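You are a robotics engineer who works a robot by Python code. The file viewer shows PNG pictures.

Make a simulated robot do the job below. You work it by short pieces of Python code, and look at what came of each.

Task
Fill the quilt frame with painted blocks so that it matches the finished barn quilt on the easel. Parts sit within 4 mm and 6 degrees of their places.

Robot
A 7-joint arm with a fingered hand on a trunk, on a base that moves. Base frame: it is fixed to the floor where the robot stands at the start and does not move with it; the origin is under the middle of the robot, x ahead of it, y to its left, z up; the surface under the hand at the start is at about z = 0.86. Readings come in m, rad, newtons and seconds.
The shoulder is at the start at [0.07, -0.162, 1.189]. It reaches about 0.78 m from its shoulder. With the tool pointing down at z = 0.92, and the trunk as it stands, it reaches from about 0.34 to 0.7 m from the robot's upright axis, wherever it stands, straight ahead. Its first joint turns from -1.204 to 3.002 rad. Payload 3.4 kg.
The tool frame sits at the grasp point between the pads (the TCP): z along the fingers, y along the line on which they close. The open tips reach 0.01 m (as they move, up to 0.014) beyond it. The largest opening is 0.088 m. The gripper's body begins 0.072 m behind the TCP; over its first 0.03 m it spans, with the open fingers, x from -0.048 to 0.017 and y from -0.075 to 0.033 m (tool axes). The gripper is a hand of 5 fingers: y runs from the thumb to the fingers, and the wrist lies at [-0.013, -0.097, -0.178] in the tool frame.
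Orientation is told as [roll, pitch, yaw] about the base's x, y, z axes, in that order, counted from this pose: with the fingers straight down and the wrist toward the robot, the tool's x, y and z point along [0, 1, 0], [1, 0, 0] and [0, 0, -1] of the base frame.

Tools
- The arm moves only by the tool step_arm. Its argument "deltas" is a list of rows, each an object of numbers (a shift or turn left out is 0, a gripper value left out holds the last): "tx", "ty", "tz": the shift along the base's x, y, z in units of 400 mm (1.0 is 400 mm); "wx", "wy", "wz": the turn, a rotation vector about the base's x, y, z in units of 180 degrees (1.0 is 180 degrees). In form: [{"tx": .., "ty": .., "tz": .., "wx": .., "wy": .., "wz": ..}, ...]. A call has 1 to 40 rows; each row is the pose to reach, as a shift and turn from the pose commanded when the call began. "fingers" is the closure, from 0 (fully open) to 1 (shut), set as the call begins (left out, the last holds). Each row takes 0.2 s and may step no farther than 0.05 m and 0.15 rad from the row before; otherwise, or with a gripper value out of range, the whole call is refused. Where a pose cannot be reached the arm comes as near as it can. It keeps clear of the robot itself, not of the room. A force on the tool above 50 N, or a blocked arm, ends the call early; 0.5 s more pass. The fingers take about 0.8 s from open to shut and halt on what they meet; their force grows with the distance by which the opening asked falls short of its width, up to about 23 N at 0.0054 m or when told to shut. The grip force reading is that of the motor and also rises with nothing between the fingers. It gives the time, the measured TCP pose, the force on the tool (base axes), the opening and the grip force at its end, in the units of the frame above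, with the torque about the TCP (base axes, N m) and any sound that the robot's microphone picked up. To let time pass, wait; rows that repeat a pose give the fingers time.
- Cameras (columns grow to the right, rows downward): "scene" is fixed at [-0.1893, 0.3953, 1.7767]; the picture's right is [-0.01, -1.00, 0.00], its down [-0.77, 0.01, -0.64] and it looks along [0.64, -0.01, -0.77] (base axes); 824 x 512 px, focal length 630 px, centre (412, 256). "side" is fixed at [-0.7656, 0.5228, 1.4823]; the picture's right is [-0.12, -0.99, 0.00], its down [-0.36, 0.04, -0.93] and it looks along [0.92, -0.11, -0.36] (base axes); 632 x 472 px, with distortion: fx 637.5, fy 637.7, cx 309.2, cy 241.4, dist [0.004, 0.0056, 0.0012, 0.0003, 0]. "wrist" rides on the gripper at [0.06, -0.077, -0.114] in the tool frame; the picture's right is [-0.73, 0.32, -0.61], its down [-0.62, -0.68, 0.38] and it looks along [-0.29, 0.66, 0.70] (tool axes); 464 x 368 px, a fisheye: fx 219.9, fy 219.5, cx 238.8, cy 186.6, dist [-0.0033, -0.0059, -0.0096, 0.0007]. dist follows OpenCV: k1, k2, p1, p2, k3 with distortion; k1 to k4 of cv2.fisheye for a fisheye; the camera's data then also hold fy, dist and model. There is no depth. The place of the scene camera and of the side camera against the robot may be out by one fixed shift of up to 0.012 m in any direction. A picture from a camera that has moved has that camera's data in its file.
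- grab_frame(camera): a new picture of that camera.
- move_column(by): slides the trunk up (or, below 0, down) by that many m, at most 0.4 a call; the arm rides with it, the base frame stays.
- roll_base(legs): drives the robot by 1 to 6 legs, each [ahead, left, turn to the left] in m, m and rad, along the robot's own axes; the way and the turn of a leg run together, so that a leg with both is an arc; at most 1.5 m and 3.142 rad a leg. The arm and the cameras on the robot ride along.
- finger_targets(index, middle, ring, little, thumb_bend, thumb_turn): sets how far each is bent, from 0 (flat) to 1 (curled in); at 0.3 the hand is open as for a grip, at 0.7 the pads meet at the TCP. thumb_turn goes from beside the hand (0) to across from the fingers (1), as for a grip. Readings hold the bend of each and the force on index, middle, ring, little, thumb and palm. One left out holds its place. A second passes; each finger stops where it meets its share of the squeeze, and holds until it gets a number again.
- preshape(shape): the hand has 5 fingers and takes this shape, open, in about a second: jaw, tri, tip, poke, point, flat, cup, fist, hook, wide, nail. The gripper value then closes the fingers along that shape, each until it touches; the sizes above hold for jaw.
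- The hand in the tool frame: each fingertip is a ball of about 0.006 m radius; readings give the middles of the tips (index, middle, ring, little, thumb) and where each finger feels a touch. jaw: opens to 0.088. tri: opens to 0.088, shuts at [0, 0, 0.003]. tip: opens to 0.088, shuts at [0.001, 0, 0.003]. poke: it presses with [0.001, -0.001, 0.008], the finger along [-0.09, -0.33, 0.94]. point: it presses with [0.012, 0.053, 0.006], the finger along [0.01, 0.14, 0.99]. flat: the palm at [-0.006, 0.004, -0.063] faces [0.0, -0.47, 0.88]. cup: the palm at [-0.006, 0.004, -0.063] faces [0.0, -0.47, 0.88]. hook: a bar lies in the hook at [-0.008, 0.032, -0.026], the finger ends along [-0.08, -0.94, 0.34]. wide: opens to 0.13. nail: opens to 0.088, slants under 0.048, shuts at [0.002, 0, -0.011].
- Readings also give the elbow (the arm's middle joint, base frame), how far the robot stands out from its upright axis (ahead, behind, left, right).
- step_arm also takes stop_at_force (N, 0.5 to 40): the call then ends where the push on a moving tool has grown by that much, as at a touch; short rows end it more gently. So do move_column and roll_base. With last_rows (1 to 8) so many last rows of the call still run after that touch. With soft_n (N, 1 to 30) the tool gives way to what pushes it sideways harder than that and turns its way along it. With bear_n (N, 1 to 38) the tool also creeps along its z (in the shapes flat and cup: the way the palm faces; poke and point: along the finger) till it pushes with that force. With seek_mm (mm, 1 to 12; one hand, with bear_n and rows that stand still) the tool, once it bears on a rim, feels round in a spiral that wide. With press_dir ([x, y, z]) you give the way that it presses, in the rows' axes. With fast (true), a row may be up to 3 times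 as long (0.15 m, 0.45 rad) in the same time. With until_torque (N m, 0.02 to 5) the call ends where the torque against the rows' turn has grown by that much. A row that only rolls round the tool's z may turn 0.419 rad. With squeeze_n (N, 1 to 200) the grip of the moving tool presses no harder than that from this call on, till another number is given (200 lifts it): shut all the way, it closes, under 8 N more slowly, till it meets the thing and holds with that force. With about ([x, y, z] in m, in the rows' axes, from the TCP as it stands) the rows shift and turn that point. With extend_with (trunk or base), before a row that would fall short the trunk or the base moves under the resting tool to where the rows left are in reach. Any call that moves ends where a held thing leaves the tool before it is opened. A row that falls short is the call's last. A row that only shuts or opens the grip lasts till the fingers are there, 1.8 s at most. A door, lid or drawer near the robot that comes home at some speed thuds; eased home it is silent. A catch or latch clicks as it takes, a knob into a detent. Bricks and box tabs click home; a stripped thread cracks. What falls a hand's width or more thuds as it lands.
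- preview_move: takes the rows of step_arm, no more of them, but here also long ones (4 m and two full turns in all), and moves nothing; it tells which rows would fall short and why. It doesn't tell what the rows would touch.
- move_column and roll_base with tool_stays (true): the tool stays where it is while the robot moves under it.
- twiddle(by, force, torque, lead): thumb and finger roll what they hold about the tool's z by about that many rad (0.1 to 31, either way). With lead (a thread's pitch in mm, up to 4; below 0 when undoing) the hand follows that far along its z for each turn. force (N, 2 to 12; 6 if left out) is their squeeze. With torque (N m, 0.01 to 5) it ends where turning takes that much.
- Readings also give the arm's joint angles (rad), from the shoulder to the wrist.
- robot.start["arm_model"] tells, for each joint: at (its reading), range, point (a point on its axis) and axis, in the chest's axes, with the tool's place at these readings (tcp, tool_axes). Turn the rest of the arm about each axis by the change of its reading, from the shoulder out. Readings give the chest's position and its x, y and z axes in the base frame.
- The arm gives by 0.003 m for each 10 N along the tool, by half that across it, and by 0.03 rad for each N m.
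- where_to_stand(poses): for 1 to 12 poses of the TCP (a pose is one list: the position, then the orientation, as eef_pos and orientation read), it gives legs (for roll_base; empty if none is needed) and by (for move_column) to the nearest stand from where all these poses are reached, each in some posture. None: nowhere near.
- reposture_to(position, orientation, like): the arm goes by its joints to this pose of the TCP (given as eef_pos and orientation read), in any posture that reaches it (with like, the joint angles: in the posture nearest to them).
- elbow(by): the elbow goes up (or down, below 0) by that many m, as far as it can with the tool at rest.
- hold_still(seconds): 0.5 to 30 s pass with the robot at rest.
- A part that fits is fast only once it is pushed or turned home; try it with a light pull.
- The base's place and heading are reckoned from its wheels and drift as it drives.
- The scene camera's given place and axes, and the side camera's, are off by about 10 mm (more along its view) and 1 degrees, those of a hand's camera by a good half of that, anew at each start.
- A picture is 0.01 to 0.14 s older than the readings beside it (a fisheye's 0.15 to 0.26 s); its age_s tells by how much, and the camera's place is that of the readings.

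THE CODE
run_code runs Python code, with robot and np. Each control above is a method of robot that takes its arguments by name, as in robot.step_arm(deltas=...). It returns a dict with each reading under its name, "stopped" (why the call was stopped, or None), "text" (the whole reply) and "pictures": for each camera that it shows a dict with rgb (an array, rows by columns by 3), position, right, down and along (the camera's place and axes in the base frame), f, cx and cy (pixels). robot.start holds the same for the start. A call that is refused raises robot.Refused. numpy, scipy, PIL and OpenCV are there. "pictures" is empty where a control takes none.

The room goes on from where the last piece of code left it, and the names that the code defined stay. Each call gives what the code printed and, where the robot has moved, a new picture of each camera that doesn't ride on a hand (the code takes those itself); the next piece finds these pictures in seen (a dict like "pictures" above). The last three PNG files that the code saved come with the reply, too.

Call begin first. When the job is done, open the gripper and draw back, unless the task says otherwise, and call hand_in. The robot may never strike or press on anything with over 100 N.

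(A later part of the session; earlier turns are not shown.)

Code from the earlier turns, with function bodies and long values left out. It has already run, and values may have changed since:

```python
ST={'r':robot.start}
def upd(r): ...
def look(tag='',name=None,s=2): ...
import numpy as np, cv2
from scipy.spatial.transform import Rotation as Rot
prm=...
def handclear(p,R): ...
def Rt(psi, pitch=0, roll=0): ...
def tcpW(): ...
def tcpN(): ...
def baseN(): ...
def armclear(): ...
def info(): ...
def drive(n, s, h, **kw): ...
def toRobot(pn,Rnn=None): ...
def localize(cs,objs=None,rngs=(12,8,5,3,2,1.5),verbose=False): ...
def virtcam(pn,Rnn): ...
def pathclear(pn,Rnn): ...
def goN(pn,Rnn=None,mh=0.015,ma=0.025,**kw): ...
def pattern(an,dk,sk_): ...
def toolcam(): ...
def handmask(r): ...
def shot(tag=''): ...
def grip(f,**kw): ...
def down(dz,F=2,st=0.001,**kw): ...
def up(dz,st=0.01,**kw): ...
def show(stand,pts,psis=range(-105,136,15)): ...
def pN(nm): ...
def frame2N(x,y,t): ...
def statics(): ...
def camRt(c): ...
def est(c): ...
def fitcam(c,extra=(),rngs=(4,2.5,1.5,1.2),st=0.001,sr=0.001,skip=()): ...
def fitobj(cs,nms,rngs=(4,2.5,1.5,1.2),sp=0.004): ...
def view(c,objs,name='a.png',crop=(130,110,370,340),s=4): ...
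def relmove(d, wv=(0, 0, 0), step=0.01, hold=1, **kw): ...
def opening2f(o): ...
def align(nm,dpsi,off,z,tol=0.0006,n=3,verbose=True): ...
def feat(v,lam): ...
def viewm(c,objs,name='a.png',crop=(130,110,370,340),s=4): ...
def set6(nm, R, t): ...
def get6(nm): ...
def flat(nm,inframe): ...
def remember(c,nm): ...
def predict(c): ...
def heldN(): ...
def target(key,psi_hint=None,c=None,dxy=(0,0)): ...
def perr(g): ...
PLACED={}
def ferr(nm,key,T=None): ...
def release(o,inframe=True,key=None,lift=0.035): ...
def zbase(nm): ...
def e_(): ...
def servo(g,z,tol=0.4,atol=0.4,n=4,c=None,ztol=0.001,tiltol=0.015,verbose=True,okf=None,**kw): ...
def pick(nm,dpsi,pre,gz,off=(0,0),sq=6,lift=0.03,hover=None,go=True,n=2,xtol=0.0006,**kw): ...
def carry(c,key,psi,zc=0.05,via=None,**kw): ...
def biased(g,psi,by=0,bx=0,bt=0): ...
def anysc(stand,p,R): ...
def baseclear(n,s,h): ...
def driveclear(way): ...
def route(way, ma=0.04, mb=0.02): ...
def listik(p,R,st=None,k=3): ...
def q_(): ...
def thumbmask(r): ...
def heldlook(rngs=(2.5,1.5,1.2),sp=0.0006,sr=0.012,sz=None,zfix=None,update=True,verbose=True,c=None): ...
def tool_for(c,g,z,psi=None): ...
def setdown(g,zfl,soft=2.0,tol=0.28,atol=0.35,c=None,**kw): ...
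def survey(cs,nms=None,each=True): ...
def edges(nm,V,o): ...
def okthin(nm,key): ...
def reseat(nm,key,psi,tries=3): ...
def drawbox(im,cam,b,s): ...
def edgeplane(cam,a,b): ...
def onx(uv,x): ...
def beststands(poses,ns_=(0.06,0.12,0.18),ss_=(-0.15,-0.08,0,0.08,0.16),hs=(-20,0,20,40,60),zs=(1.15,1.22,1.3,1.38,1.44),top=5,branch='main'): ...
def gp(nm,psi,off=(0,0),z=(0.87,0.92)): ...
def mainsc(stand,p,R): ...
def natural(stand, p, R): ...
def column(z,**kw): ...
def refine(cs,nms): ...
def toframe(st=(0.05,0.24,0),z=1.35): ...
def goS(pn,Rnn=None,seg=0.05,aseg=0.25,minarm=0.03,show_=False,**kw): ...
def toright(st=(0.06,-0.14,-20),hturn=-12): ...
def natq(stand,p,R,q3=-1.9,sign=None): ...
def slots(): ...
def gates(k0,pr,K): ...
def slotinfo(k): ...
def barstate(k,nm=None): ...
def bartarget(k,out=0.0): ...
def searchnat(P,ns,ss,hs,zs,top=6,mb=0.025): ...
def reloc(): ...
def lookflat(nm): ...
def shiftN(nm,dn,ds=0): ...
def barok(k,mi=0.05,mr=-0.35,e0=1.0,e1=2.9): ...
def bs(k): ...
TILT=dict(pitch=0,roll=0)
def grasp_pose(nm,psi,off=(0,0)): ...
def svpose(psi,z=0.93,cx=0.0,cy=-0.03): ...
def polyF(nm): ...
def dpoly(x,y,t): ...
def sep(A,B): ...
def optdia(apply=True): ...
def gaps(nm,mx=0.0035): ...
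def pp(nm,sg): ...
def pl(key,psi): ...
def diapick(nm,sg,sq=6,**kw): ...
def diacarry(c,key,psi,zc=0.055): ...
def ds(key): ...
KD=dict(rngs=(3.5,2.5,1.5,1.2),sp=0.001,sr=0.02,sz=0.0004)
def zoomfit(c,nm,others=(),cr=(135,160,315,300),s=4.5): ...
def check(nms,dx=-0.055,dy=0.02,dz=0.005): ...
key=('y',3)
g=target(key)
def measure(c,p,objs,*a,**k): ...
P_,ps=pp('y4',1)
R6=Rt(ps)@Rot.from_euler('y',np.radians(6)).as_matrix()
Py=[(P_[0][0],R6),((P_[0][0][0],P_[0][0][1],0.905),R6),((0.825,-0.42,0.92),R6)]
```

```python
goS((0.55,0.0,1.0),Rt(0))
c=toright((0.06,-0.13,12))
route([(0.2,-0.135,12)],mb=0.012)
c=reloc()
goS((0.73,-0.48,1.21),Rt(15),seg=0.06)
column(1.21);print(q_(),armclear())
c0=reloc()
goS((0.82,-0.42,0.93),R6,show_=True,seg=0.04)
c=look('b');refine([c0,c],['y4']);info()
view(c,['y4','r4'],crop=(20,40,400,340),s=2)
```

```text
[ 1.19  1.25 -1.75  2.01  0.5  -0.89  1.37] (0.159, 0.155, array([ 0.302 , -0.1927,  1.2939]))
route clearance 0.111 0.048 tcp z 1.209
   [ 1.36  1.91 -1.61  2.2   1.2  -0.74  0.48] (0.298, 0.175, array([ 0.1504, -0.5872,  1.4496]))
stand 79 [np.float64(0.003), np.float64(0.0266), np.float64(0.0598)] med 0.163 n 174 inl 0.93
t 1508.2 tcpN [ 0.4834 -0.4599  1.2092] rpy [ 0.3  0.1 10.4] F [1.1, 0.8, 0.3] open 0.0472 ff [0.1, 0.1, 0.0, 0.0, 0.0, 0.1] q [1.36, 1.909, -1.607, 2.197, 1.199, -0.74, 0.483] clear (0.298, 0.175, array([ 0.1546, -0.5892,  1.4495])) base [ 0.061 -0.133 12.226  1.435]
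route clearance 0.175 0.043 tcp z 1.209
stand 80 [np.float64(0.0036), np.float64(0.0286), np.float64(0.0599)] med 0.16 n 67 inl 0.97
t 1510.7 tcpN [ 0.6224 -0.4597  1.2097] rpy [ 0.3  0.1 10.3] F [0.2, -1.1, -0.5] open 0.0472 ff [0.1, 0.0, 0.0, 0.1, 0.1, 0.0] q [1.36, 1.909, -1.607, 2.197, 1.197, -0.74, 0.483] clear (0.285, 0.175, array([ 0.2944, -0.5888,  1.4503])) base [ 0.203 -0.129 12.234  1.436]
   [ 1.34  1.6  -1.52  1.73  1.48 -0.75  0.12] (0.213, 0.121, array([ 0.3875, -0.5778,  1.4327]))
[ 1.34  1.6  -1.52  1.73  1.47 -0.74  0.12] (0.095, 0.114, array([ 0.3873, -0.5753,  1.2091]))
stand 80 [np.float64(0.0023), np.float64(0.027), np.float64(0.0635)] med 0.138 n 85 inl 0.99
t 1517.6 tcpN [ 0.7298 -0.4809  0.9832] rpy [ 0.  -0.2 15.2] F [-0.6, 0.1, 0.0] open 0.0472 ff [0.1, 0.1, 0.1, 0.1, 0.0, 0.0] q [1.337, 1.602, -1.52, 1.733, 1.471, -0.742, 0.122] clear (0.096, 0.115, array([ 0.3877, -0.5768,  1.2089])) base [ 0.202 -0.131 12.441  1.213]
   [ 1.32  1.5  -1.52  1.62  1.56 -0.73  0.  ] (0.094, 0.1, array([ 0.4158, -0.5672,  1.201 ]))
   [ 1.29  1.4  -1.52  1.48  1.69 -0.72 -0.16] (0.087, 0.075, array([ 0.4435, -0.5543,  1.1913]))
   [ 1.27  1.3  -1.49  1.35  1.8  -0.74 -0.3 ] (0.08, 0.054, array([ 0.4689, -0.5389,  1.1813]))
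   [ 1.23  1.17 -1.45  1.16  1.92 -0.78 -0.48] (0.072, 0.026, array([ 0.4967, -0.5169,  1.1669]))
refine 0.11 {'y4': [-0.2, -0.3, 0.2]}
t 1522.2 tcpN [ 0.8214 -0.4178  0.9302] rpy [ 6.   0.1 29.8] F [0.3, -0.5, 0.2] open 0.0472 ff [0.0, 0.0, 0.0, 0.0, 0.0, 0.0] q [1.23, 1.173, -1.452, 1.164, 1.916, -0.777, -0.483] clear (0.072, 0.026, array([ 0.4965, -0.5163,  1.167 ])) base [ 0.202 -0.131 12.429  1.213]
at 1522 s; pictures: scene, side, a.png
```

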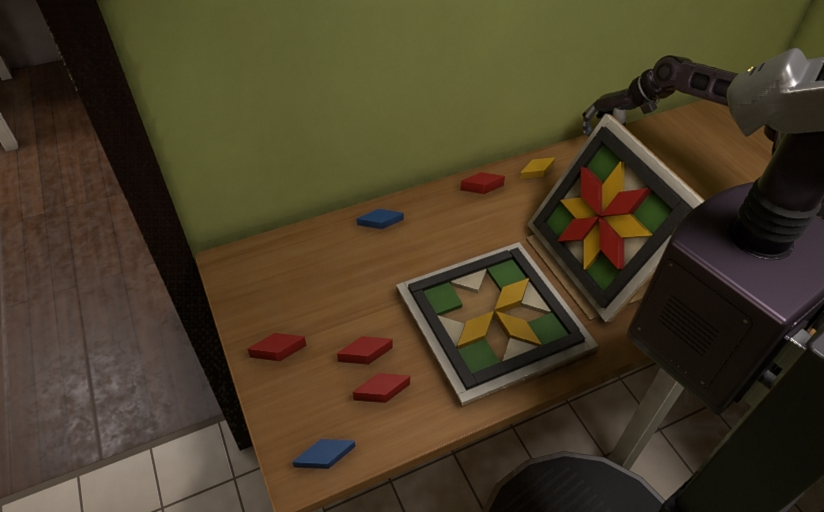

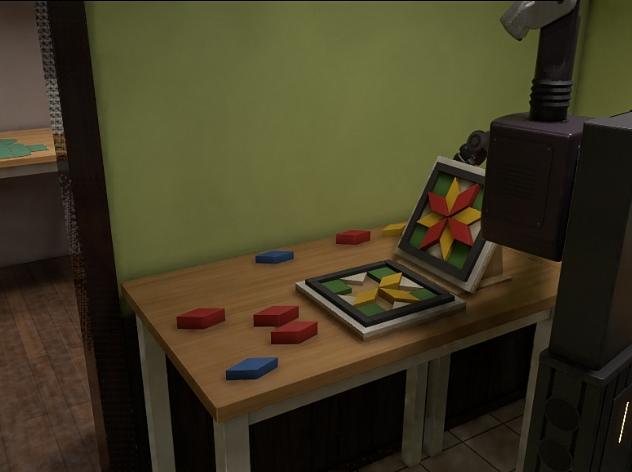

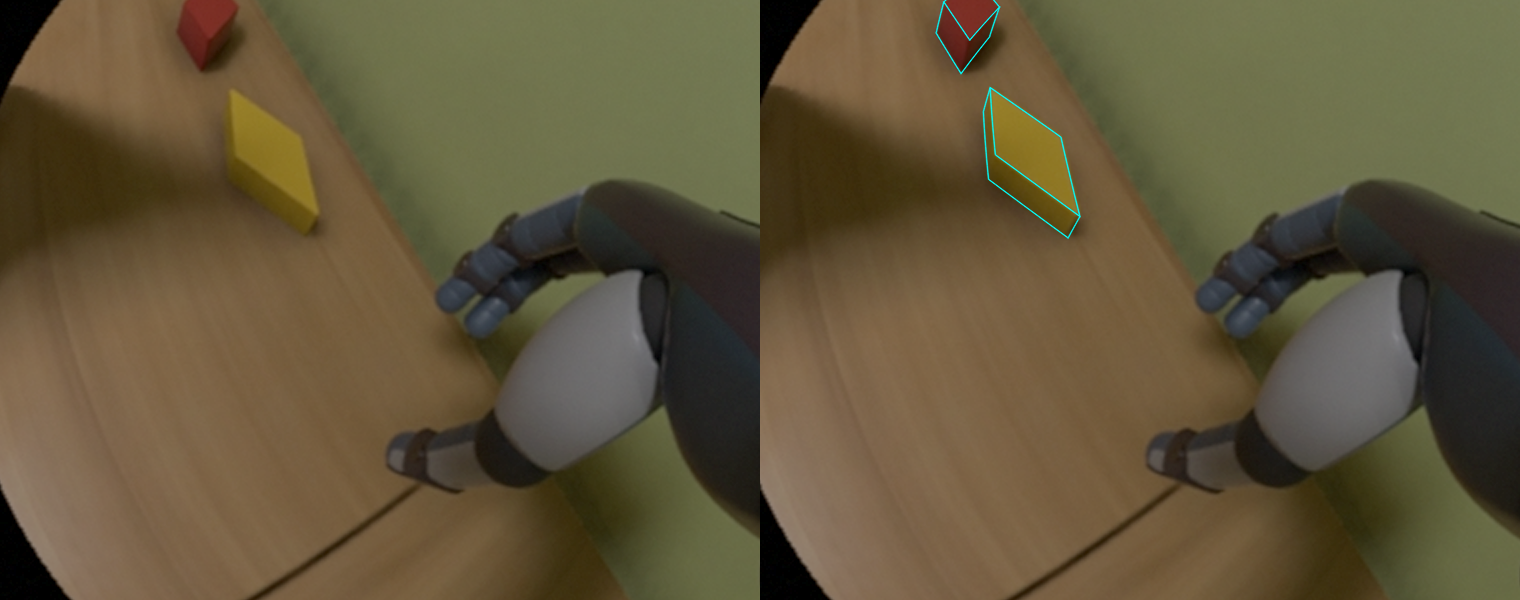

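```python
r=upd(robot.elbow(by=0.07));print(r['stopped'],q_(),armclear())
for s_ in(-0.38,-0.345,-0.315):
    goS((0.826,s_,0.912),R6,seg=0.04,mh=0.008,ma=0.02)
    if ST['r']['joint angles'][2]>-1.95: r=upd(robot.elbow(by=0.03));print('   elbow',q_(),armclear())
c=look('b');refine([c],['y4']);info()
view(c,['y4','r4'],crop=(20,40,400,340),s=2)
```

```text
None [ 1.57  1.12 -2.1   1.13  2.37 -0.57 -0.71] (0.09, 0.026, array([ 0.5152, -0.5067,  1.2181]))
   [ 1.51  1.06 -2.05  1.17  2.25 -0.5  -0.56] (0.086, 0.021, array([ 0.5261, -0.4923,  1.2091]))
   [ 1.56  1.02 -2.13  1.25  2.15 -0.43 -0.4 ] (0.086, 0.022, array([ 0.5342, -0.484 ,  1.2166]))
   [ 1.6   0.96 -2.19  1.29  2.08 -0.37 -0.25] (0.068, 0.021, array([ 0.546 , -0.4703,  1.2218]))
refine 0.09 {'y4': [-0.4, 0.3, -0.2]}
t 1527.7 tcpN [ 0.8251 -0.3162  0.91  ] rpy [ 6.   0.  29.7] F [0.4, 0.6, 0.5] open 0.0472 ff [0.1, 0.0, 0.0, 0.0, 0.0, 0.0] q [1.597, 0.958, -2.194, 1.29, 2.075, -0.372, -0.25] clear (0.064, 0.022, array([ 0.5442, -0.4666,  1.2217])) base [ 0.201 -0.126 12.183  1.234]
at 1528 s; pictures: scene, side, a.png
```

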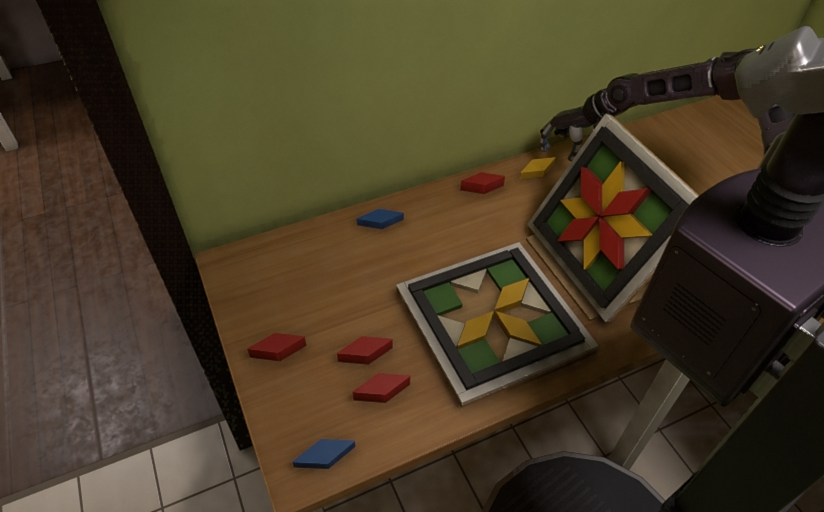

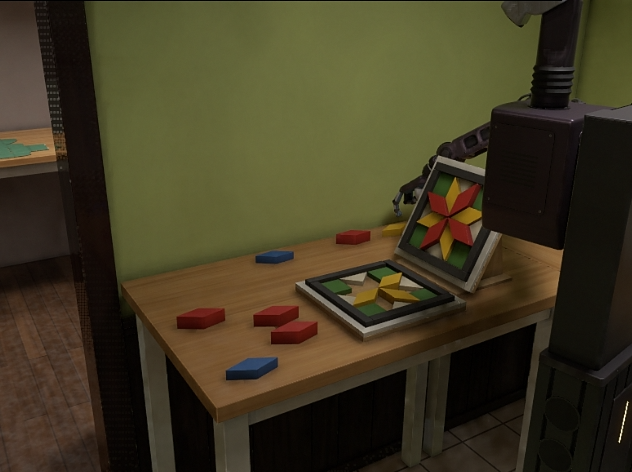

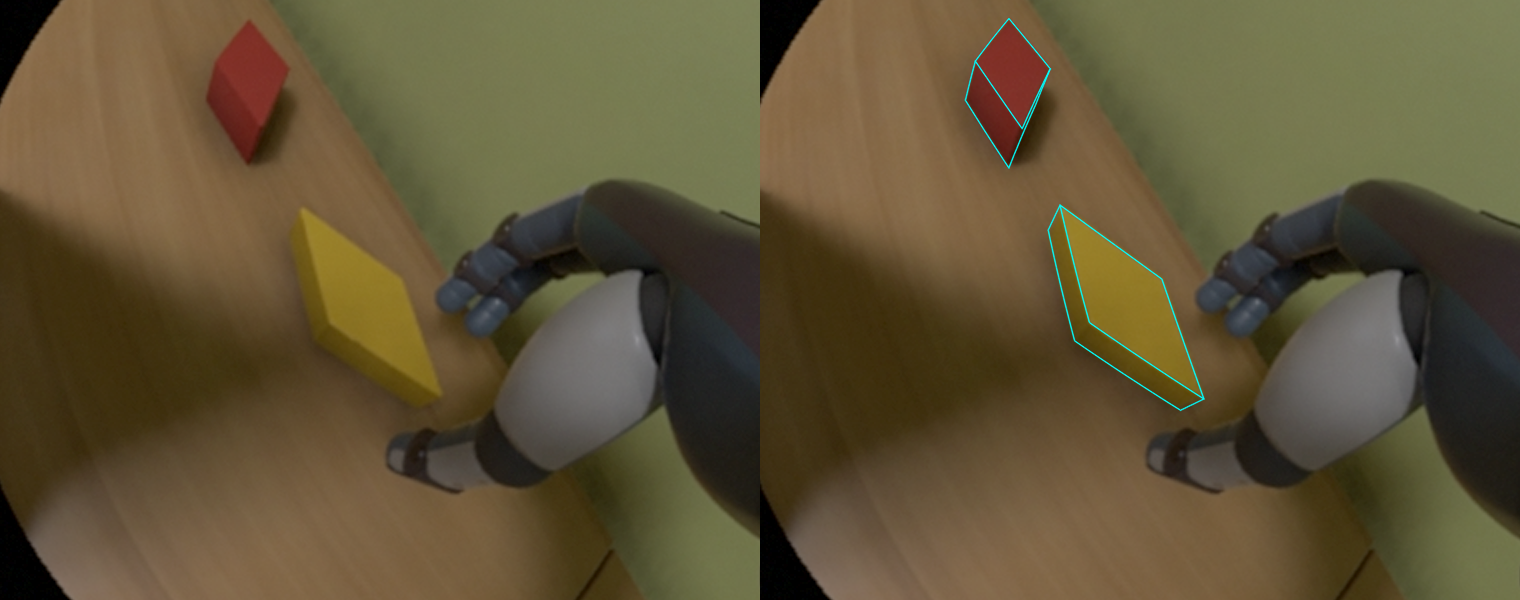

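```python
TILT['roll']=6
g,R=grasp_pose('y4',ps,(0.004,0));goS((g[0],g[1],0.903),R,seg=0.025,mh=0.008,ma=0.02,show_=True)
c=diapick('y4',1,pre=0.049,lift=0.02,go=False);info()
TILT['roll']=0
zoomfit(c,'y4',cr=(150,140,330,300))
```

```text
[ 1.61  0.91 -2.21  1.3   1.99 -0.35 -0.12] (0.051, 0.018, array([ 0.5535, -0.4556,  1.2204]))
   [ 1.6   0.86 -2.22  1.29  1.96 -0.33 -0.07] (0.038, 0.015, array([ 0.5617, -0.442 ,  1.2183]))
  aligned [ 0.5  0.6 -0.8] [ 0.1  0.3 -0.2]
  at grasp 1 [-0.4 -0.6 -0.1] ff [0.0, 0.0, 0.0, 0.0, 0.0, 0.1]
  closed 0.033 [3.3, 2.8, 0.0, 0.1, 6.1, 0.1] moved [-0.3 -0.2  0.7] 68 0.11 touch [[0.0082, 0.0175, 0.0034], [-0.0073, 0.0177, 0.0038], None, None, [0.0005, -0.0209, 0.0023]]
held y4 cam 101 0.1 obj 83 0.12 slip(tool) [ 0.2 -0.2  0.1] [0.  0.1 0.2] in tool [-6.1 -1.3 19.4] pose [ 0.8356 -0.2771 98.0797] z 0.8777 tilt [ 0.1 -0.2] ff [3.3, 2.8, 0.1, 0.0, 6.2, 0.0] open 0.033
t 1539.3 tcpN [ 0.8343 -0.2701  0.8982] rpy [ 5.6 -0.2 30.2] F [-0.1, -0.5, 0.2] open 0.033 ff [3.3, 2.8, 0.1, 0.0, 6.2, 0.0] q [1.585, 0.855, -2.206, 1.285, 1.941, -0.326, -0.052] clear (0.036, 0.013, array([ 0.5625, -0.4412,  1.2148])) base [ 0.201 -0.126 12.183  1.229]
at 1539 s; pictures: scene, side, a.png
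```

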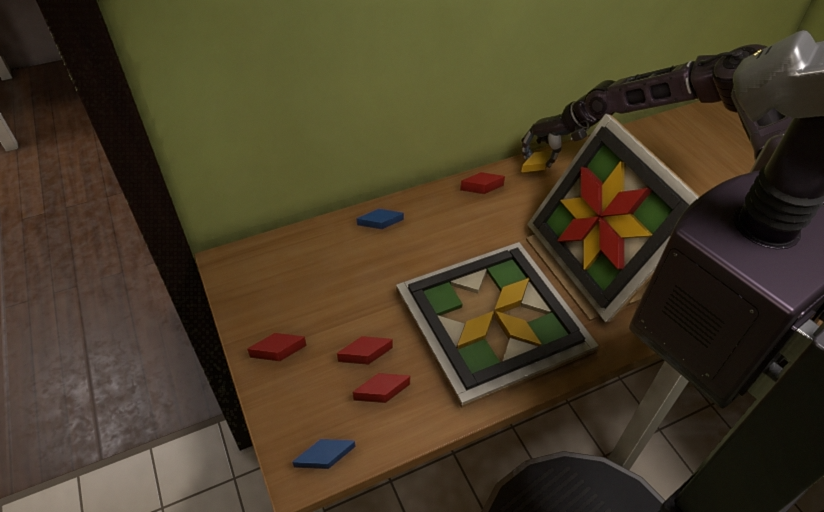

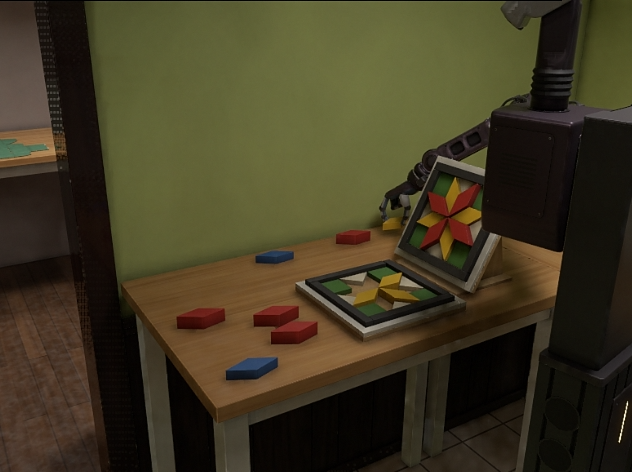

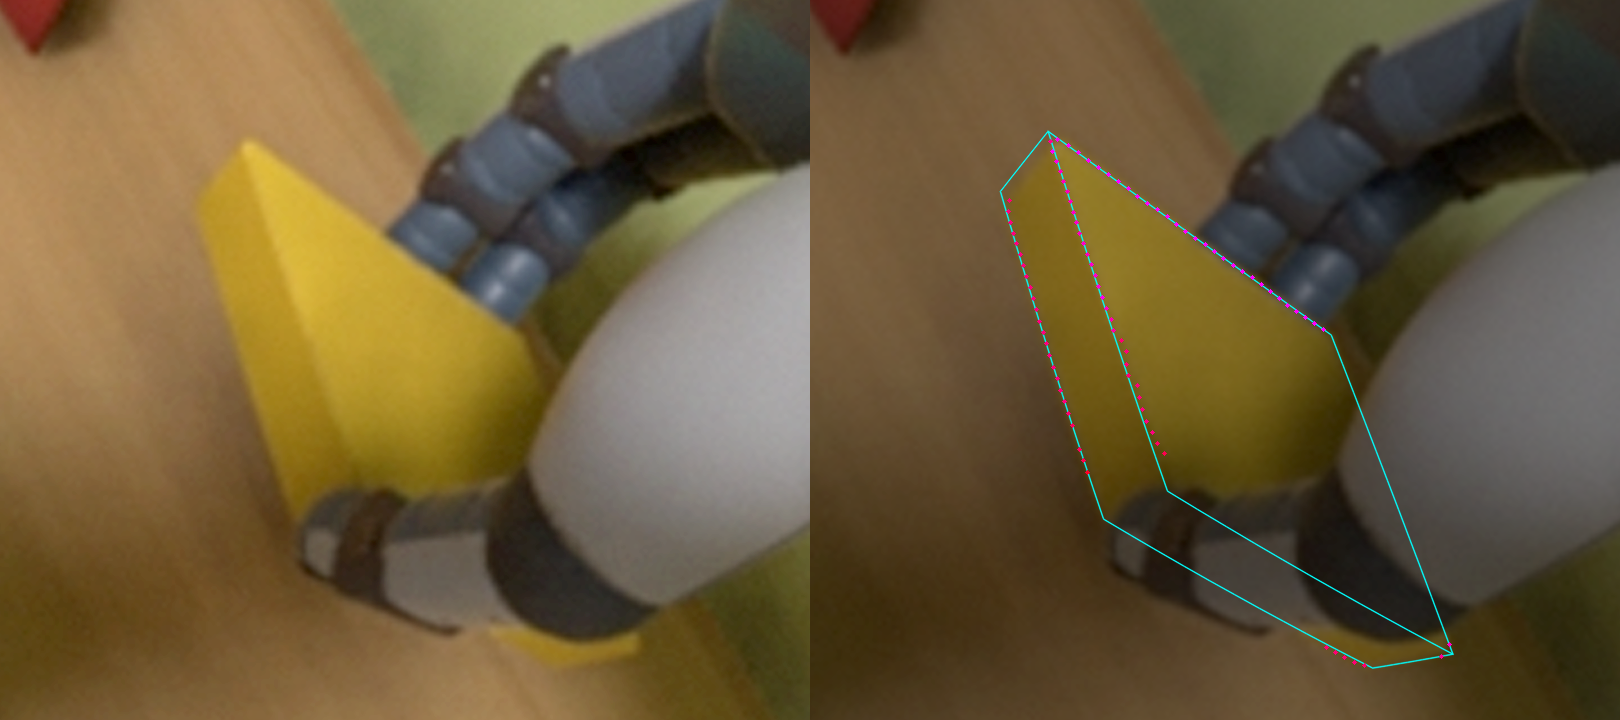

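```python
p,R=tcpN()
goS((0.826,-0.32,0.903),R,seg=0.025,mh=0.008,ma=0.02,show_=True)
goS((0.79,-0.405,0.903),R,seg=0.04,mh=0.008,ma=0.02,show_=True)
c=heldlook(**KD);h=prm['y4.z']-prm['zt'];print(h)
r=down(h-0.0003,2.0,0.002);print(r['stopped'])
c=heldlook(**KD);grip(1.0,squeeze_n=2.5)
c2=release(0.049,inframe=False,lift=0.03);print(pN('y4'))
def diapick(nm,sg,sq=6,dz=0.0008,**kw):
    psi=(pN(nm)[2]-(67.5 if sg>0 else 112.5)+90)%180-90;dpsi=psi-pN(nm)[2]
    return pick(nm,dpsi,kw.pop('pre',0.052),prm['h_'+nm[0]]+dz,off=(0.004*sg,0),sq=sq,lift=kw.pop('lift',0.035),**kw)
c=diapick('y4',1,pre=0.050,dz=0.0012);info()
zoomfit(c,'y4',cr=(150,140,330,300))
```

```text
[ 1.57  0.9  -2.17  1.29  1.96 -0.35 -0.12] (0.048, 0.017, array([ 0.5547, -0.4526,  1.2122]))
   [ 1.56  0.94 -2.13  1.29  1.97 -0.38 -0.17] (0.058, 0.019, array([ 0.547 , -0.4629,  1.211 ]))
   [ 1.52  0.98 -2.08  1.28  2.01 -0.41 -0.25] (0.07, 0.023, array([ 0.5391, -0.4722,  1.2057]))
   [ 1.49  1.06 -2.03  1.29  2.04 -0.44 -0.34] (0.081, 0.032, array([ 0.5236, -0.4891,  1.2022]))
   [ 1.46  1.14 -1.98  1.31  2.06 -0.47 -0.43] (0.086, 0.047, array([ 0.5043, -0.5085,  1.2013]))
   [ 1.38  1.19 -1.9   1.27  2.14 -0.5  -0.58] (0.092, 0.057, array([ 0.4917, -0.5179,  1.2007]))
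held y4 cam 36 0.05 obj 91 0.09 slip(tool) [-0.4 -0.2 -0. ] [-0.8 -0.8  0.1] in tool [-6.5 -1.5 19.3] pose [ 0.7934 -0.4122 97.9787] z 0.8817 tilt [-0.9  0.4] ff [3.1, 2.9, 0.0, 0.0, 6.1, 0.0] open 0.0332
0.02349236326626969
None
held y4 cam 38 0.14 obj 93 0.1 slip(tool) [-0.2  0.  -0. ] [ 0.3 -0.5 -0.7] in tool [-6.7 -1.4 19.3] pose [ 0.7921 -0.412  98.253 ] z 0.8588 tilt [-0.8  0.9] ff [3.1, 2.9, 0.1, 0.0, 5.9, 0.0] open 0.0326
  released ff [0.1, 0.0, 0.1, 0.0, 0.0, 0.1] open 0.0503
  shift on release [-0.2   0.33 -0.61] after lift [-0.85  0.21 -1.12] 92 0.11
[ 0.7913 -0.4118 97.1369]
  aligned [-0.5 -0.7 -0.1] [-0.2 -0.  -0.3]
  at grasp 6 [ 0.3  0.  -0.7] ff [0.0, 0.0, 0.1, 0.1, 0.0, 0.1]
  closed 0.0343 [2.4, 3.1, 0.0, 0.0, 5.5, 0.0] moved [-0.7 -0.5 -0.5] 74 0.07 touch [[0.0083, 0.017, 0.0021], [-0.0063, 0.0166, 0.003], None, None, [0.0003, -0.0224, 0.0015]]
held y4 cam 38 0.08 obj 95 0.12 slip(tool) [ 0.4 -0.2  0.1] [0.2 0.7 0.6] in tool [-3.4 -1.  19.7] pose [ 0.7905 -0.4122 96.5041] z 0.8931 tilt [ 0.4 -0.6] ff [2.6, 3.0, 0.1, 0.1, 5.5, 0.1] open 0.0342
t 1572.0 tcpN [ 0.7876 -0.406   0.913 ] rpy [ 0.2  0.1 30.3] F [0.9, 0.5, -0.1] open 0.0342 ff [2.6, 3.0, 0.1, 0.1, 5.5, 0.1] q [1.543, 1.225, -2.056, 1.405, 1.876, -0.435, -0.326] clear (0.093, 0.063, array([ 0.4871, -0.5239,  1.2149])) base [ 0.201 -0.126 12.183  1.232]
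at 1572 s; pictures: scene, side, a.png
```

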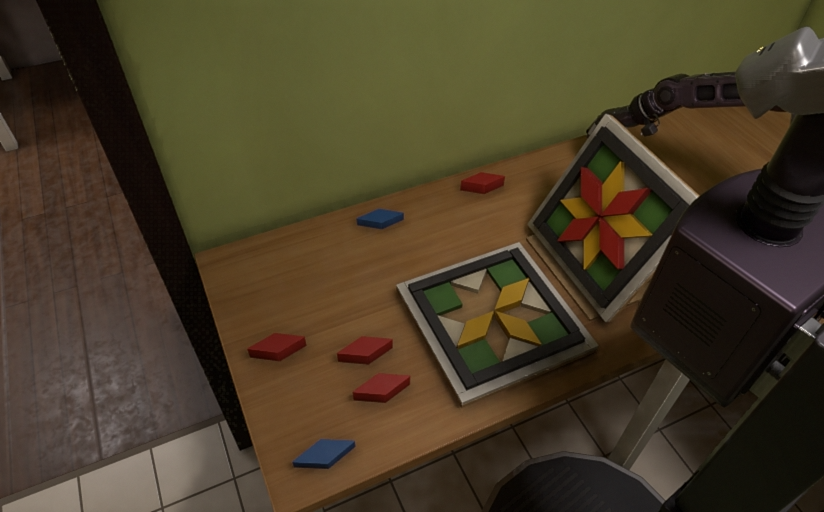

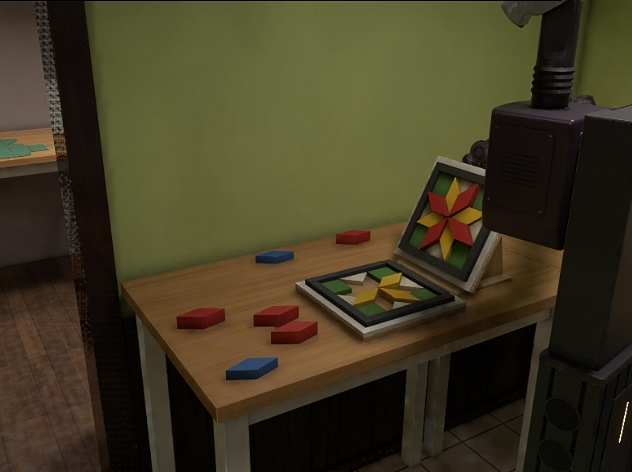

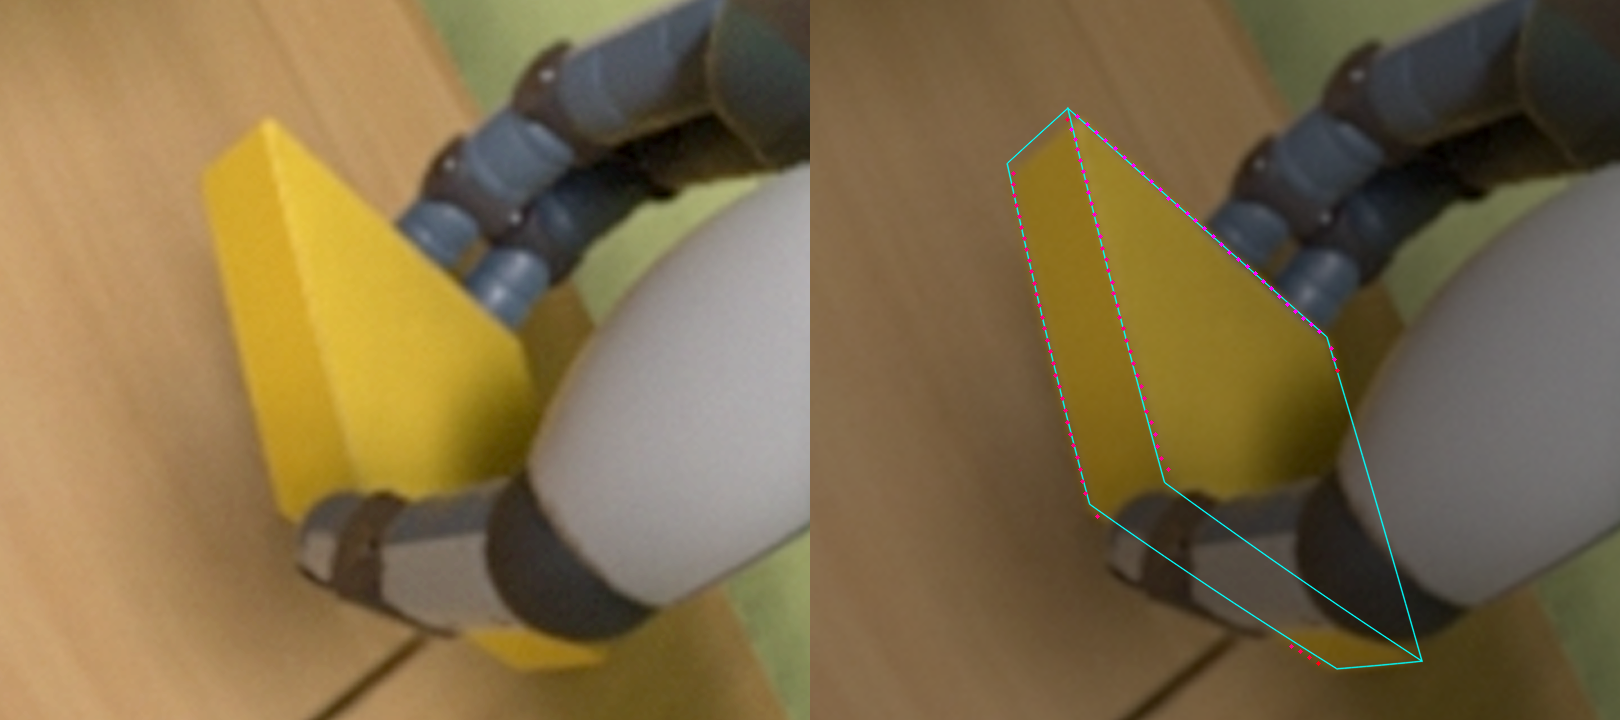

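```python
goS((0.74,-0.46,0.97),Rt(15),show_=True)
c=toframe((0.05,0.38,0),1.35)
key=('y',0)
c=diacarry(c,key,-45)
g=target(key)
c,e=servo(g,prm['zf']+0.027,tol=0.8,atol=0.8,n=5,tiltol=0.025,**KD);ds(key);info()
zoomfit(c,'y4',['g1','t2','y1','y2','y3'],cr=(150,140,330,300))
```

```text
[ 1.69  1.37 -2.11  1.57  1.58 -0.5   0.02] (0.102, 0.081, array([ 0.4502, -0.548 ,  1.2271]))
   [ 1.77  1.52 -2.07  1.7   1.41 -0.62  0.21] (0.109, 0.095, array([ 0.4077, -0.5669,  1.2259]))
[ 1.84  1.7  -1.93  1.92  1.53 -0.84 -0.05] (0.248, 0.166, array([ 0.3566, -0.5802,  1.4272]))
route clearance 0.051 0.049 tcp z 1.225
stand 84 [np.float64(0.0048), np.float64(0.028), np.float64(0.0598)] med 0.133 n 707 inl 0.96
stand 84 [np.float64(0.0056), np.float64(0.0293), np.float64(0.0604)] med 0.179 n 1039 inl 0.91
t 1590.8 tcpN [0.5212 0.0614 1.0074] rpy [0.3 0.4 4.9] F [-0.1, -0.4, 1.1] open 0.0338 ff [2.6, 2.9, 0.0, 0.1, 5.5, 0.1] q [1.499, 1.269, -2.091, 1.885, 0.677, -0.574, 1.084] clear (0.257, 0.215, array([ 0.2377, -0.0766,  1.3283])) base [ 0.054  0.375 -0.168  1.352]
held y4 cam 1019 0.17 obj 61 0.24 slip(tool) [0.  0.1 0.2] [0.2 0.8 0.6] in tool [-3.4 -0.9 19.9] pose [ 0.52    0.0574 70.5434] z 0.9874 tilt [ 1.2 -1.1] ff [2.7, 2.9, 0.1, 0.1, 5.4, 0.0] open 0.0338
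   [ 1.27  0.94 -1.93  1.56  0.61 -1.07  1.87] (0.251, 0.161, array([ 0.3174, -0.0221,  1.2758]))
stand 84 [np.float64(0.0056), np.float64(0.0298), np.float64(0.0591)] med 0.194 n 812 inl 0.9
t 1596.2 tcpN [0.5723 0.036  0.9481] rpy [ -1.6  -0.2 -43. ] F [0.0, 0.8, -0.2] open 0.0338 ff [2.3, 3.4, 0.0, 0.0, 5.7, 0.1] q [1.272, 0.935, -1.934, 1.56, 0.606, -1.072, 1.873] clear (0.251, 0.161, array([ 0.3173, -0.0215,  1.2758])) base [ 0.055  0.376 -0.246  1.347]
held y4 cam 810 0.18 obj 75 0.17 slip(tool) [ 0.4 -0.6  0.1] [-0.3  0.4  0.6] in tool [-3.  -1.5 20. ] pose [ 0.5687  0.0352 21.9441] z 0.9266 tilt [-0.  -0.2] ff [2.6, 3.3, 0.0, 0.1, 5.9, 0.1] open 0.0333
  servo 2 (0.88 0.51 0.10|29.2) (-0.49 -0.50 -0.15|0.0) tilt [0.2 0.3] F [0.32, 0.12, -0.45] in tool [-4.  -1.5 19.8]
   err [-0.49 -0.5  -0.15] z 27.0 tilt [0.2 0.3] {'g1': 1.86, 't2': 1.33, 'y1': 2.09, 'y2': 1.88, 'y3': 2.46} ff [2.2, 3.7, 0.0, 0.1, 6.0, 0.1]
t 1599.3 tcpN [0.5721 0.0369 0.9168] rpy [ -1.5  -0.1 -43.7] F [0.0, 0.2, -0.6] open 0.0332 ff [2.2, 3.7, 0.0, 0.1, 6.0, 0.1] q [1.201, 0.892, -1.927, 1.475, 0.571, -1.023, 1.909] clear (0.246, 0.153, array([ 0.321 , -0.0125,  1.2589])) base [ 0.055  0.376 -0.246  1.347]
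at 1599 s; pictures: scene, side, a.png
```

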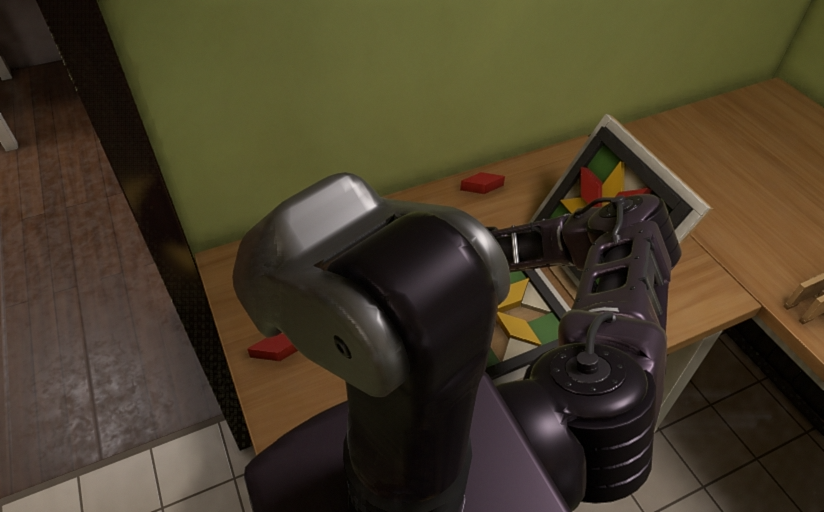

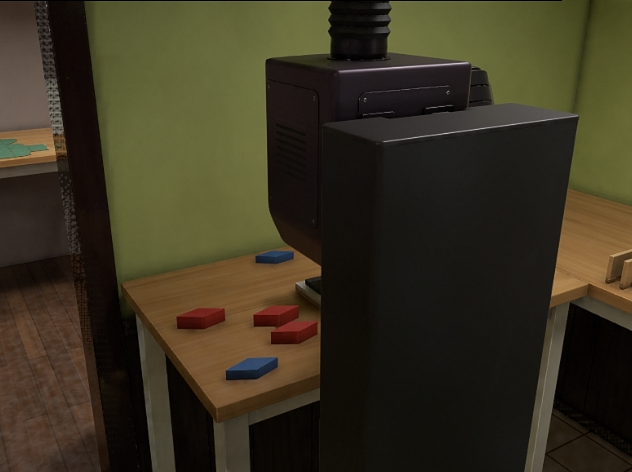

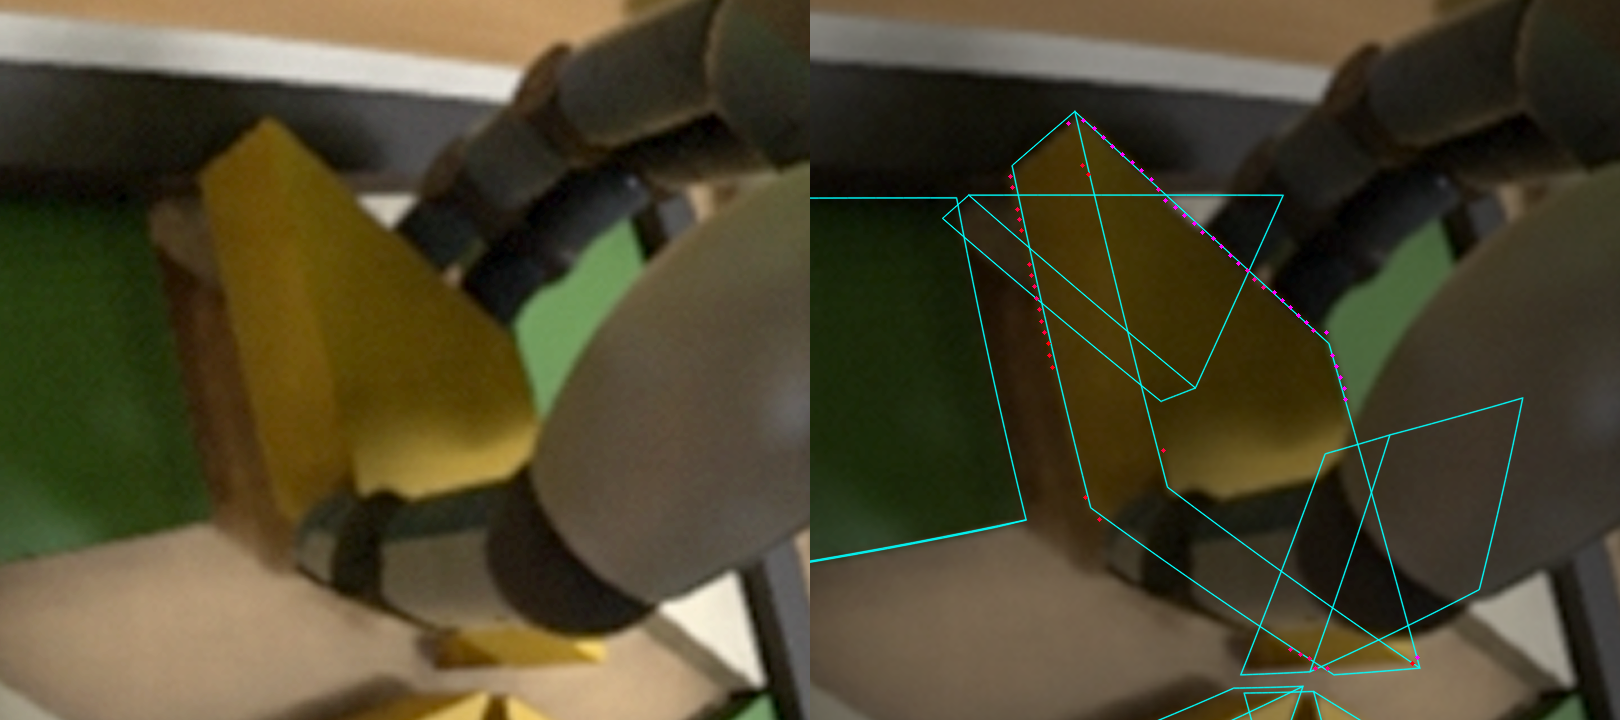

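```python
c,e=servo(g,prm['zf']+0.0225,tol=0.7,atol=0.9,n=5,tiltol=0.025,**KD);ds(key)
c,e=servo(g,prm['zf']+0.0135,tol=0.55,atol=0.7,n=8,tiltol=0.025,**KD);ds(key)
r=down(0.007,2.0,0.0015);print(r['stopped']);c=heldlook(**KD);ds(key)
assert not r['stopped'] and prm['y4.z']-prm['zf']<0.0085
grip(1.0,squeeze_n=2.5)
gb=g+[0,0,0.6]
c,e=servo(gb,prm['zf']+0.0042,tol=0.35,atol=0.45,n=16,ztol=0.0006,tiltol=0.025,**KD);ds(key)
c2=release(0.046,key=key);print(gaps('y4'))
c3=check(['y4','g1','t2','y1','y2','y3','g2','t1'],dx=-0.06,dy=0.04)
optdia()
```

```text
servo 2 (-0.54 -0.48 -0.13|4.6) (0.00 0.10 -0.16|0.5) tilt [ 0.1 -0.1] F [-0.05, -0.05, -0.04] in tool [-3.9 -1.6 19.8]
   err [ 0.    0.1  -0.16] z 23.0 tilt [ 0.1 -0.1] {'g1': 1.26, 't2': 1.4, 'y1': 2.7, 'y2': 2.37, 'y3': 3.07} ff [2.2, 3.3, 0.0, 0.0, 5.6, 0.0]
  servo 2 (0.24 0.32 -0.36|9.6) (0.53 0.11 -0.20|0.5) tilt [0.2 0.2] F [0.13, -0.25, -0.1] in tool [-3.3 -1.6 19.7]
   err [ 0.53  0.11 -0.2 ] z 14.0 tilt [0.2 0.2] {'g1': 1.23, 't2': 1.0, 'y1': 2.75, 'y2': 2.88, 'y3': 3.12} ff [2.2, 3.3, 0.0, 0.0, 5.6, 0.0]
None
held y4 cam 742 0.14 obj 61 0.14 slip(tool) [0.4 0.2 0. ] [0.2 0.9 0.8] in tool [-2.9 -1.4 19.7] pose [ 0.5691  0.0352 21.3868] z 0.8764 tilt [ 0.7 -0.6] ff [2.6, 3.0, 0.0, 0.0, 5.5, 0.0] open 0.032
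   err [ 1.5   0.67 -0.88] z 6.0 tilt [ 0.7 -0.6] {'g1': 0.57, 't2': 0.19} ff [2.6, 3.0, 0.0, 0.0, 5.5, 0.0]
  servo 10 (0.33 0.72 0.01|0.1) (0.29 -0.03 0.09|-0.7) (0.00 -0.41 0.92|-0.6) (-0.91 0.57 0.41|-0.3) (-1.09 0.12 0.45|-0.1) (0.08 0.05 -0.02|0.1) tilt [-0.2 -0. ] F [-0.06, -0.04, -0.07] in tool [-3.5 -2.1 19.6]
   err [0.08 0.05 0.58] z 4.3 tilt [-0.2 -0. ] {'g1': 0.85, 't2': 1.49, 'y1': 2.06, 'y2': 2.69, 'y3': 2.41} ff [0.9, 1.6, 0.0, 0.1, 2.4, 0.0]
  released ff [0.0, 0.0, 0.0, 0.0, 0.0, 0.1] open 0.0474
  shift on release [0.25 0.64 0.18] after lift [0.03 0.52 0.34] 62 0.08
  error [0.11 0.57 0.92]
{'g1': 0.06, 't2': 1.79, 'y1': 2.31, 'y2': 2.84, 'y3': 2.66}
   [ 1.2   1.05 -1.89  1.44  0.61 -0.85  1.76] (0.205, 0.09, array([ 0.2842, -0.0431,  1.2772]))
y4 ('y', 0) [-0.07  0.2   1.09] sd [0.44 0.44]
g1 ('g', 0) [-0.01 -0.64  0.45] sd [0.14 0.16]
t2 ('t', 0) [ 0.34 -0.51  0.08] sd [0.23 0.39]
y1 ('y', 2) [ 0.76  0.2  -0.92] sd [0.44 0.28]
y2 ('y', 1) [ 1.23 -1.34 -0.29] sd [0.19 0.23]
y3 ('y', 3) [ 0.01 -0.09 -1.35] sd [0.23 0.3 ]
g2 ('g', 3) [0.91 0.19 0.14] sd [0.31 0.22]
t1 ('t', 1) [ 0.88 -0.6  -0.07] sd [0.24 0.33]
{'g1': 0.44, 't2': 1.47, 'y1': 2.06, 'y2': 2.76, 'y3': 2.0}
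min gap 0.85 before 0.18
('r', 0) vs nominal [ 1.05 -0.35 -0.1 ] {'t2': 0.88, 'g2': 1.17, 'y1': 3.29, 'y2': 2.48, 'y3': 0.85, 'y4': 1.09, 'r2': 1.85}
('r', 1) vs nominal [ 0.65 -0.26  0.08] {'g1': 1.05, 't1': 1.02, 'y2': 1.1, 'y4': 1.11, 'r3': 1.8}
('r', 2) vs nominal [ 0.04 -0.38  0.31] {'g4': 1.01, 't3': 1.07, 'y1': 1.1, 'y2': 1.18, 'r0': 1.85}
('r', 3) vs nominal [-0.26 -0.35 -0.58] {'g3': 1.63, 't4': 1.18, 'y1': 1.23, 'y2': 2.34, 'y3': 2.31, 'r1': 1.8}
at 1623 s; pictures: scene, side, a.png
```

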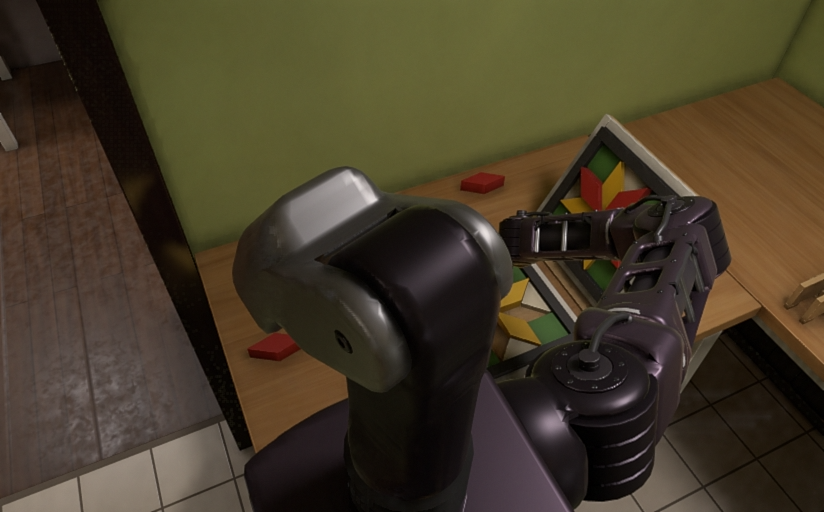

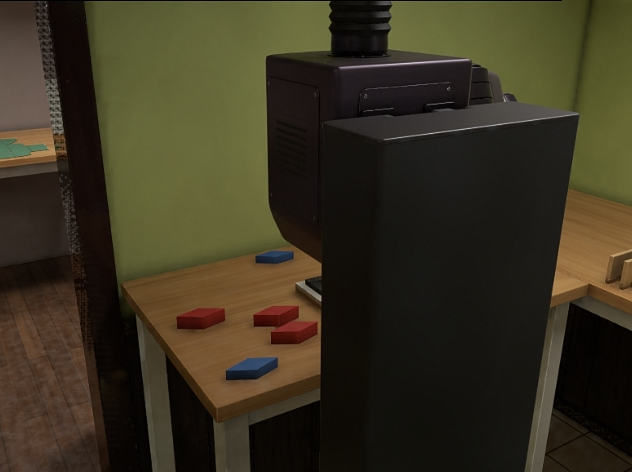

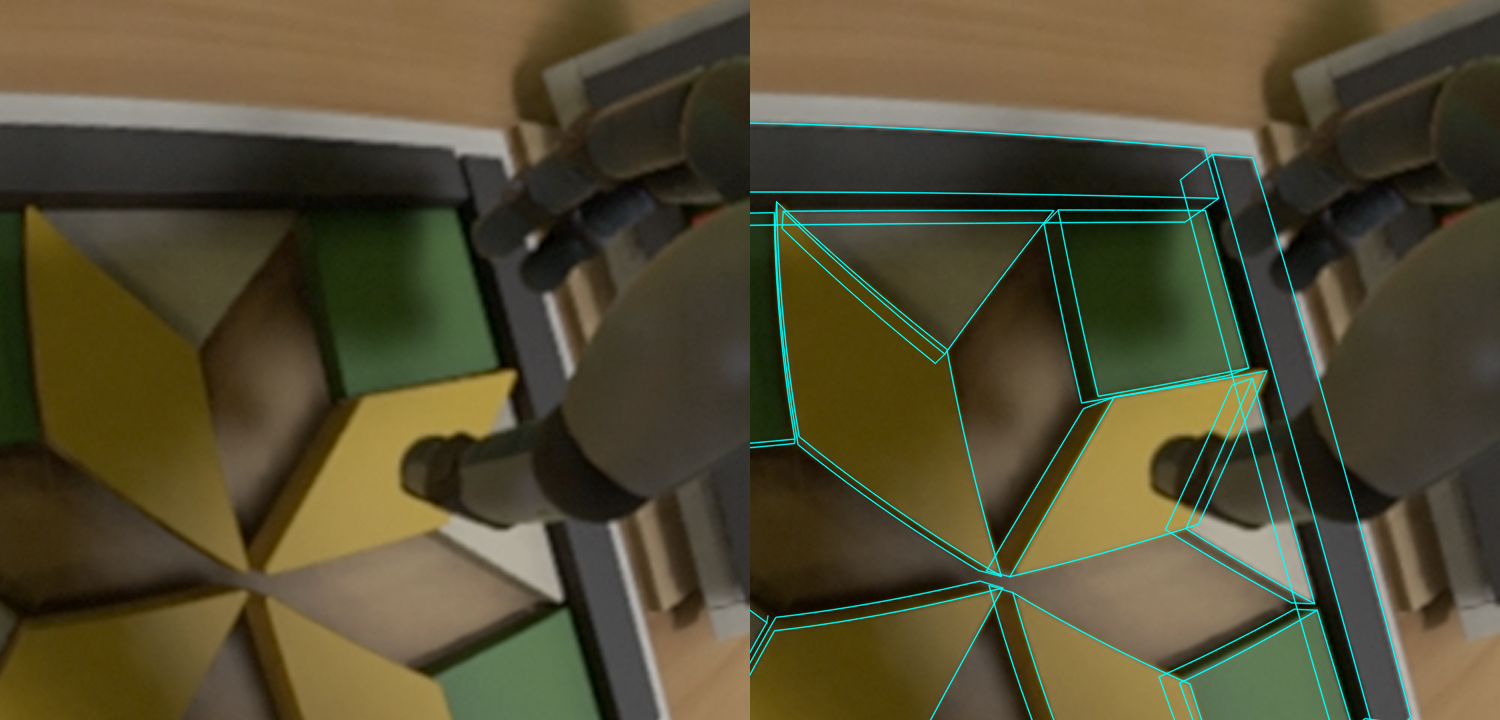

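```python
SV=[c3]
for psi,cx,cy in((-75,0.0,-0.02),(-45,0.0,-0.03),(-15,-0.0,-0.03),(-15,0.03,0.01)):
    p,R=svpose(psi,0.935,cx,cy);goS(p,R);SV.append(look('sv'));fitcam(SV[-1])
survey(SV,each=False)
optdia()
view(SV[2],list(PLACED),crop=(60,110,330,368),s=2.8)
```

```text
[ 1.16  1.16 -1.87  1.66  0.66 -1.25  2.24] (0.218, 0.063, array([ 0.2567, -0.059 ,  1.2792]))
   [ 1.19  1.2  -1.94  1.59  0.51 -0.86  1.86] (0.186, 0.063, array([ 0.2463, -0.0668,  1.2882]))
   [ 1.29  1.15 -2.08  1.38  0.65 -0.37  1.34] (0.148, 0.073, array([ 0.262 , -0.0609,  1.2942]))
   [ 1.31  1.01 -2.1   1.24  0.78 -0.36  1.27] (0.164, 0.09, array([ 0.2987, -0.037 ,  1.2869]))
g1 ('g', 0) [0.18 0.19 0.16] sd [0.09 0.11]
t1 ('t', 1) [ 0.62 -0.33  0.14] sd [0.13 0.2 ]
t2 ('t', 0) [ 0.43 -0.42 -0.08] sd [0.09 0.11]
g2 ('g', 3) [0.83 0.39 0.3 ] sd [0.1 0.1]
g3 ('g', 2) [-0.08 -0.55  0.18] sd [0.26 0.19]
g4 ('g', 1) [-0.01 -1.13  0.99] sd [1.2 0.7]
t3 ('t', 2) [-0.02  0.27  0.2 ] sd [0.19 0.17]
t4 ('t', 3) [-0.4   0.1  -0.39] sd [0.12 0.11]
k1 ('k', 0) [ 0.46  0.84 -0.03] sd [0.09 0.17]
k2 ('k', 1) [-0.5   0.29 -0.06] sd [0.24 0.26]
k3 ('k', 2) [-0.62  0.83  0.11] sd [0.19 0.27]
k4 ('k', 3) [-0.71 -0.29 -0.02] sd [0.21 0.11]
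y1 ('y', 2) [ 0.65  0.32 -1.17] sd [0.11 0.1 ]
y2 ('y', 1) [ 0.91 -1.33  0.15] sd [0.13 0.12]
y3 ('y', 3) [-0.05 -0.3  -1.23] sd [0.09 0.11]
y4 ('y', 0) [-0.32  0.39  0.99] sd [0.09 0.1 ]
min gap 0.93 before 0.07
('r', 0) vs nominal [ 0.79 -0.11 -0.08] {'t2': 1.08, 'g2': 1.15, 'y1': 3.35, 'y2': 2.17, 'y3': 1.12, 'y4': 1.14, 'r2': 1.65}
('r', 1) vs nominal [0.75 0.32 0.16] {'g1': 1.34, 't1': 1.12, 'y2': 1.34, 'y4': 1.14, 'r3': 1.78}
('r', 2) vs nominal [ 0.14 -0.34  0.4 ] {'g4': 0.93, 't3': 1.02, 'y1': 0.99, 'y2': 1.13, 'r0': 1.65}
('r', 3) vs nominal [-0.02 -0.19 -0.5 ] {'g3': 1.43, 't4': 1.12, 'y1': 1.18, 'y2': 2.22, 'y3': 2.02, 'r1': 1.78}
at 1634 s; pictures: scene, side, a.png
```

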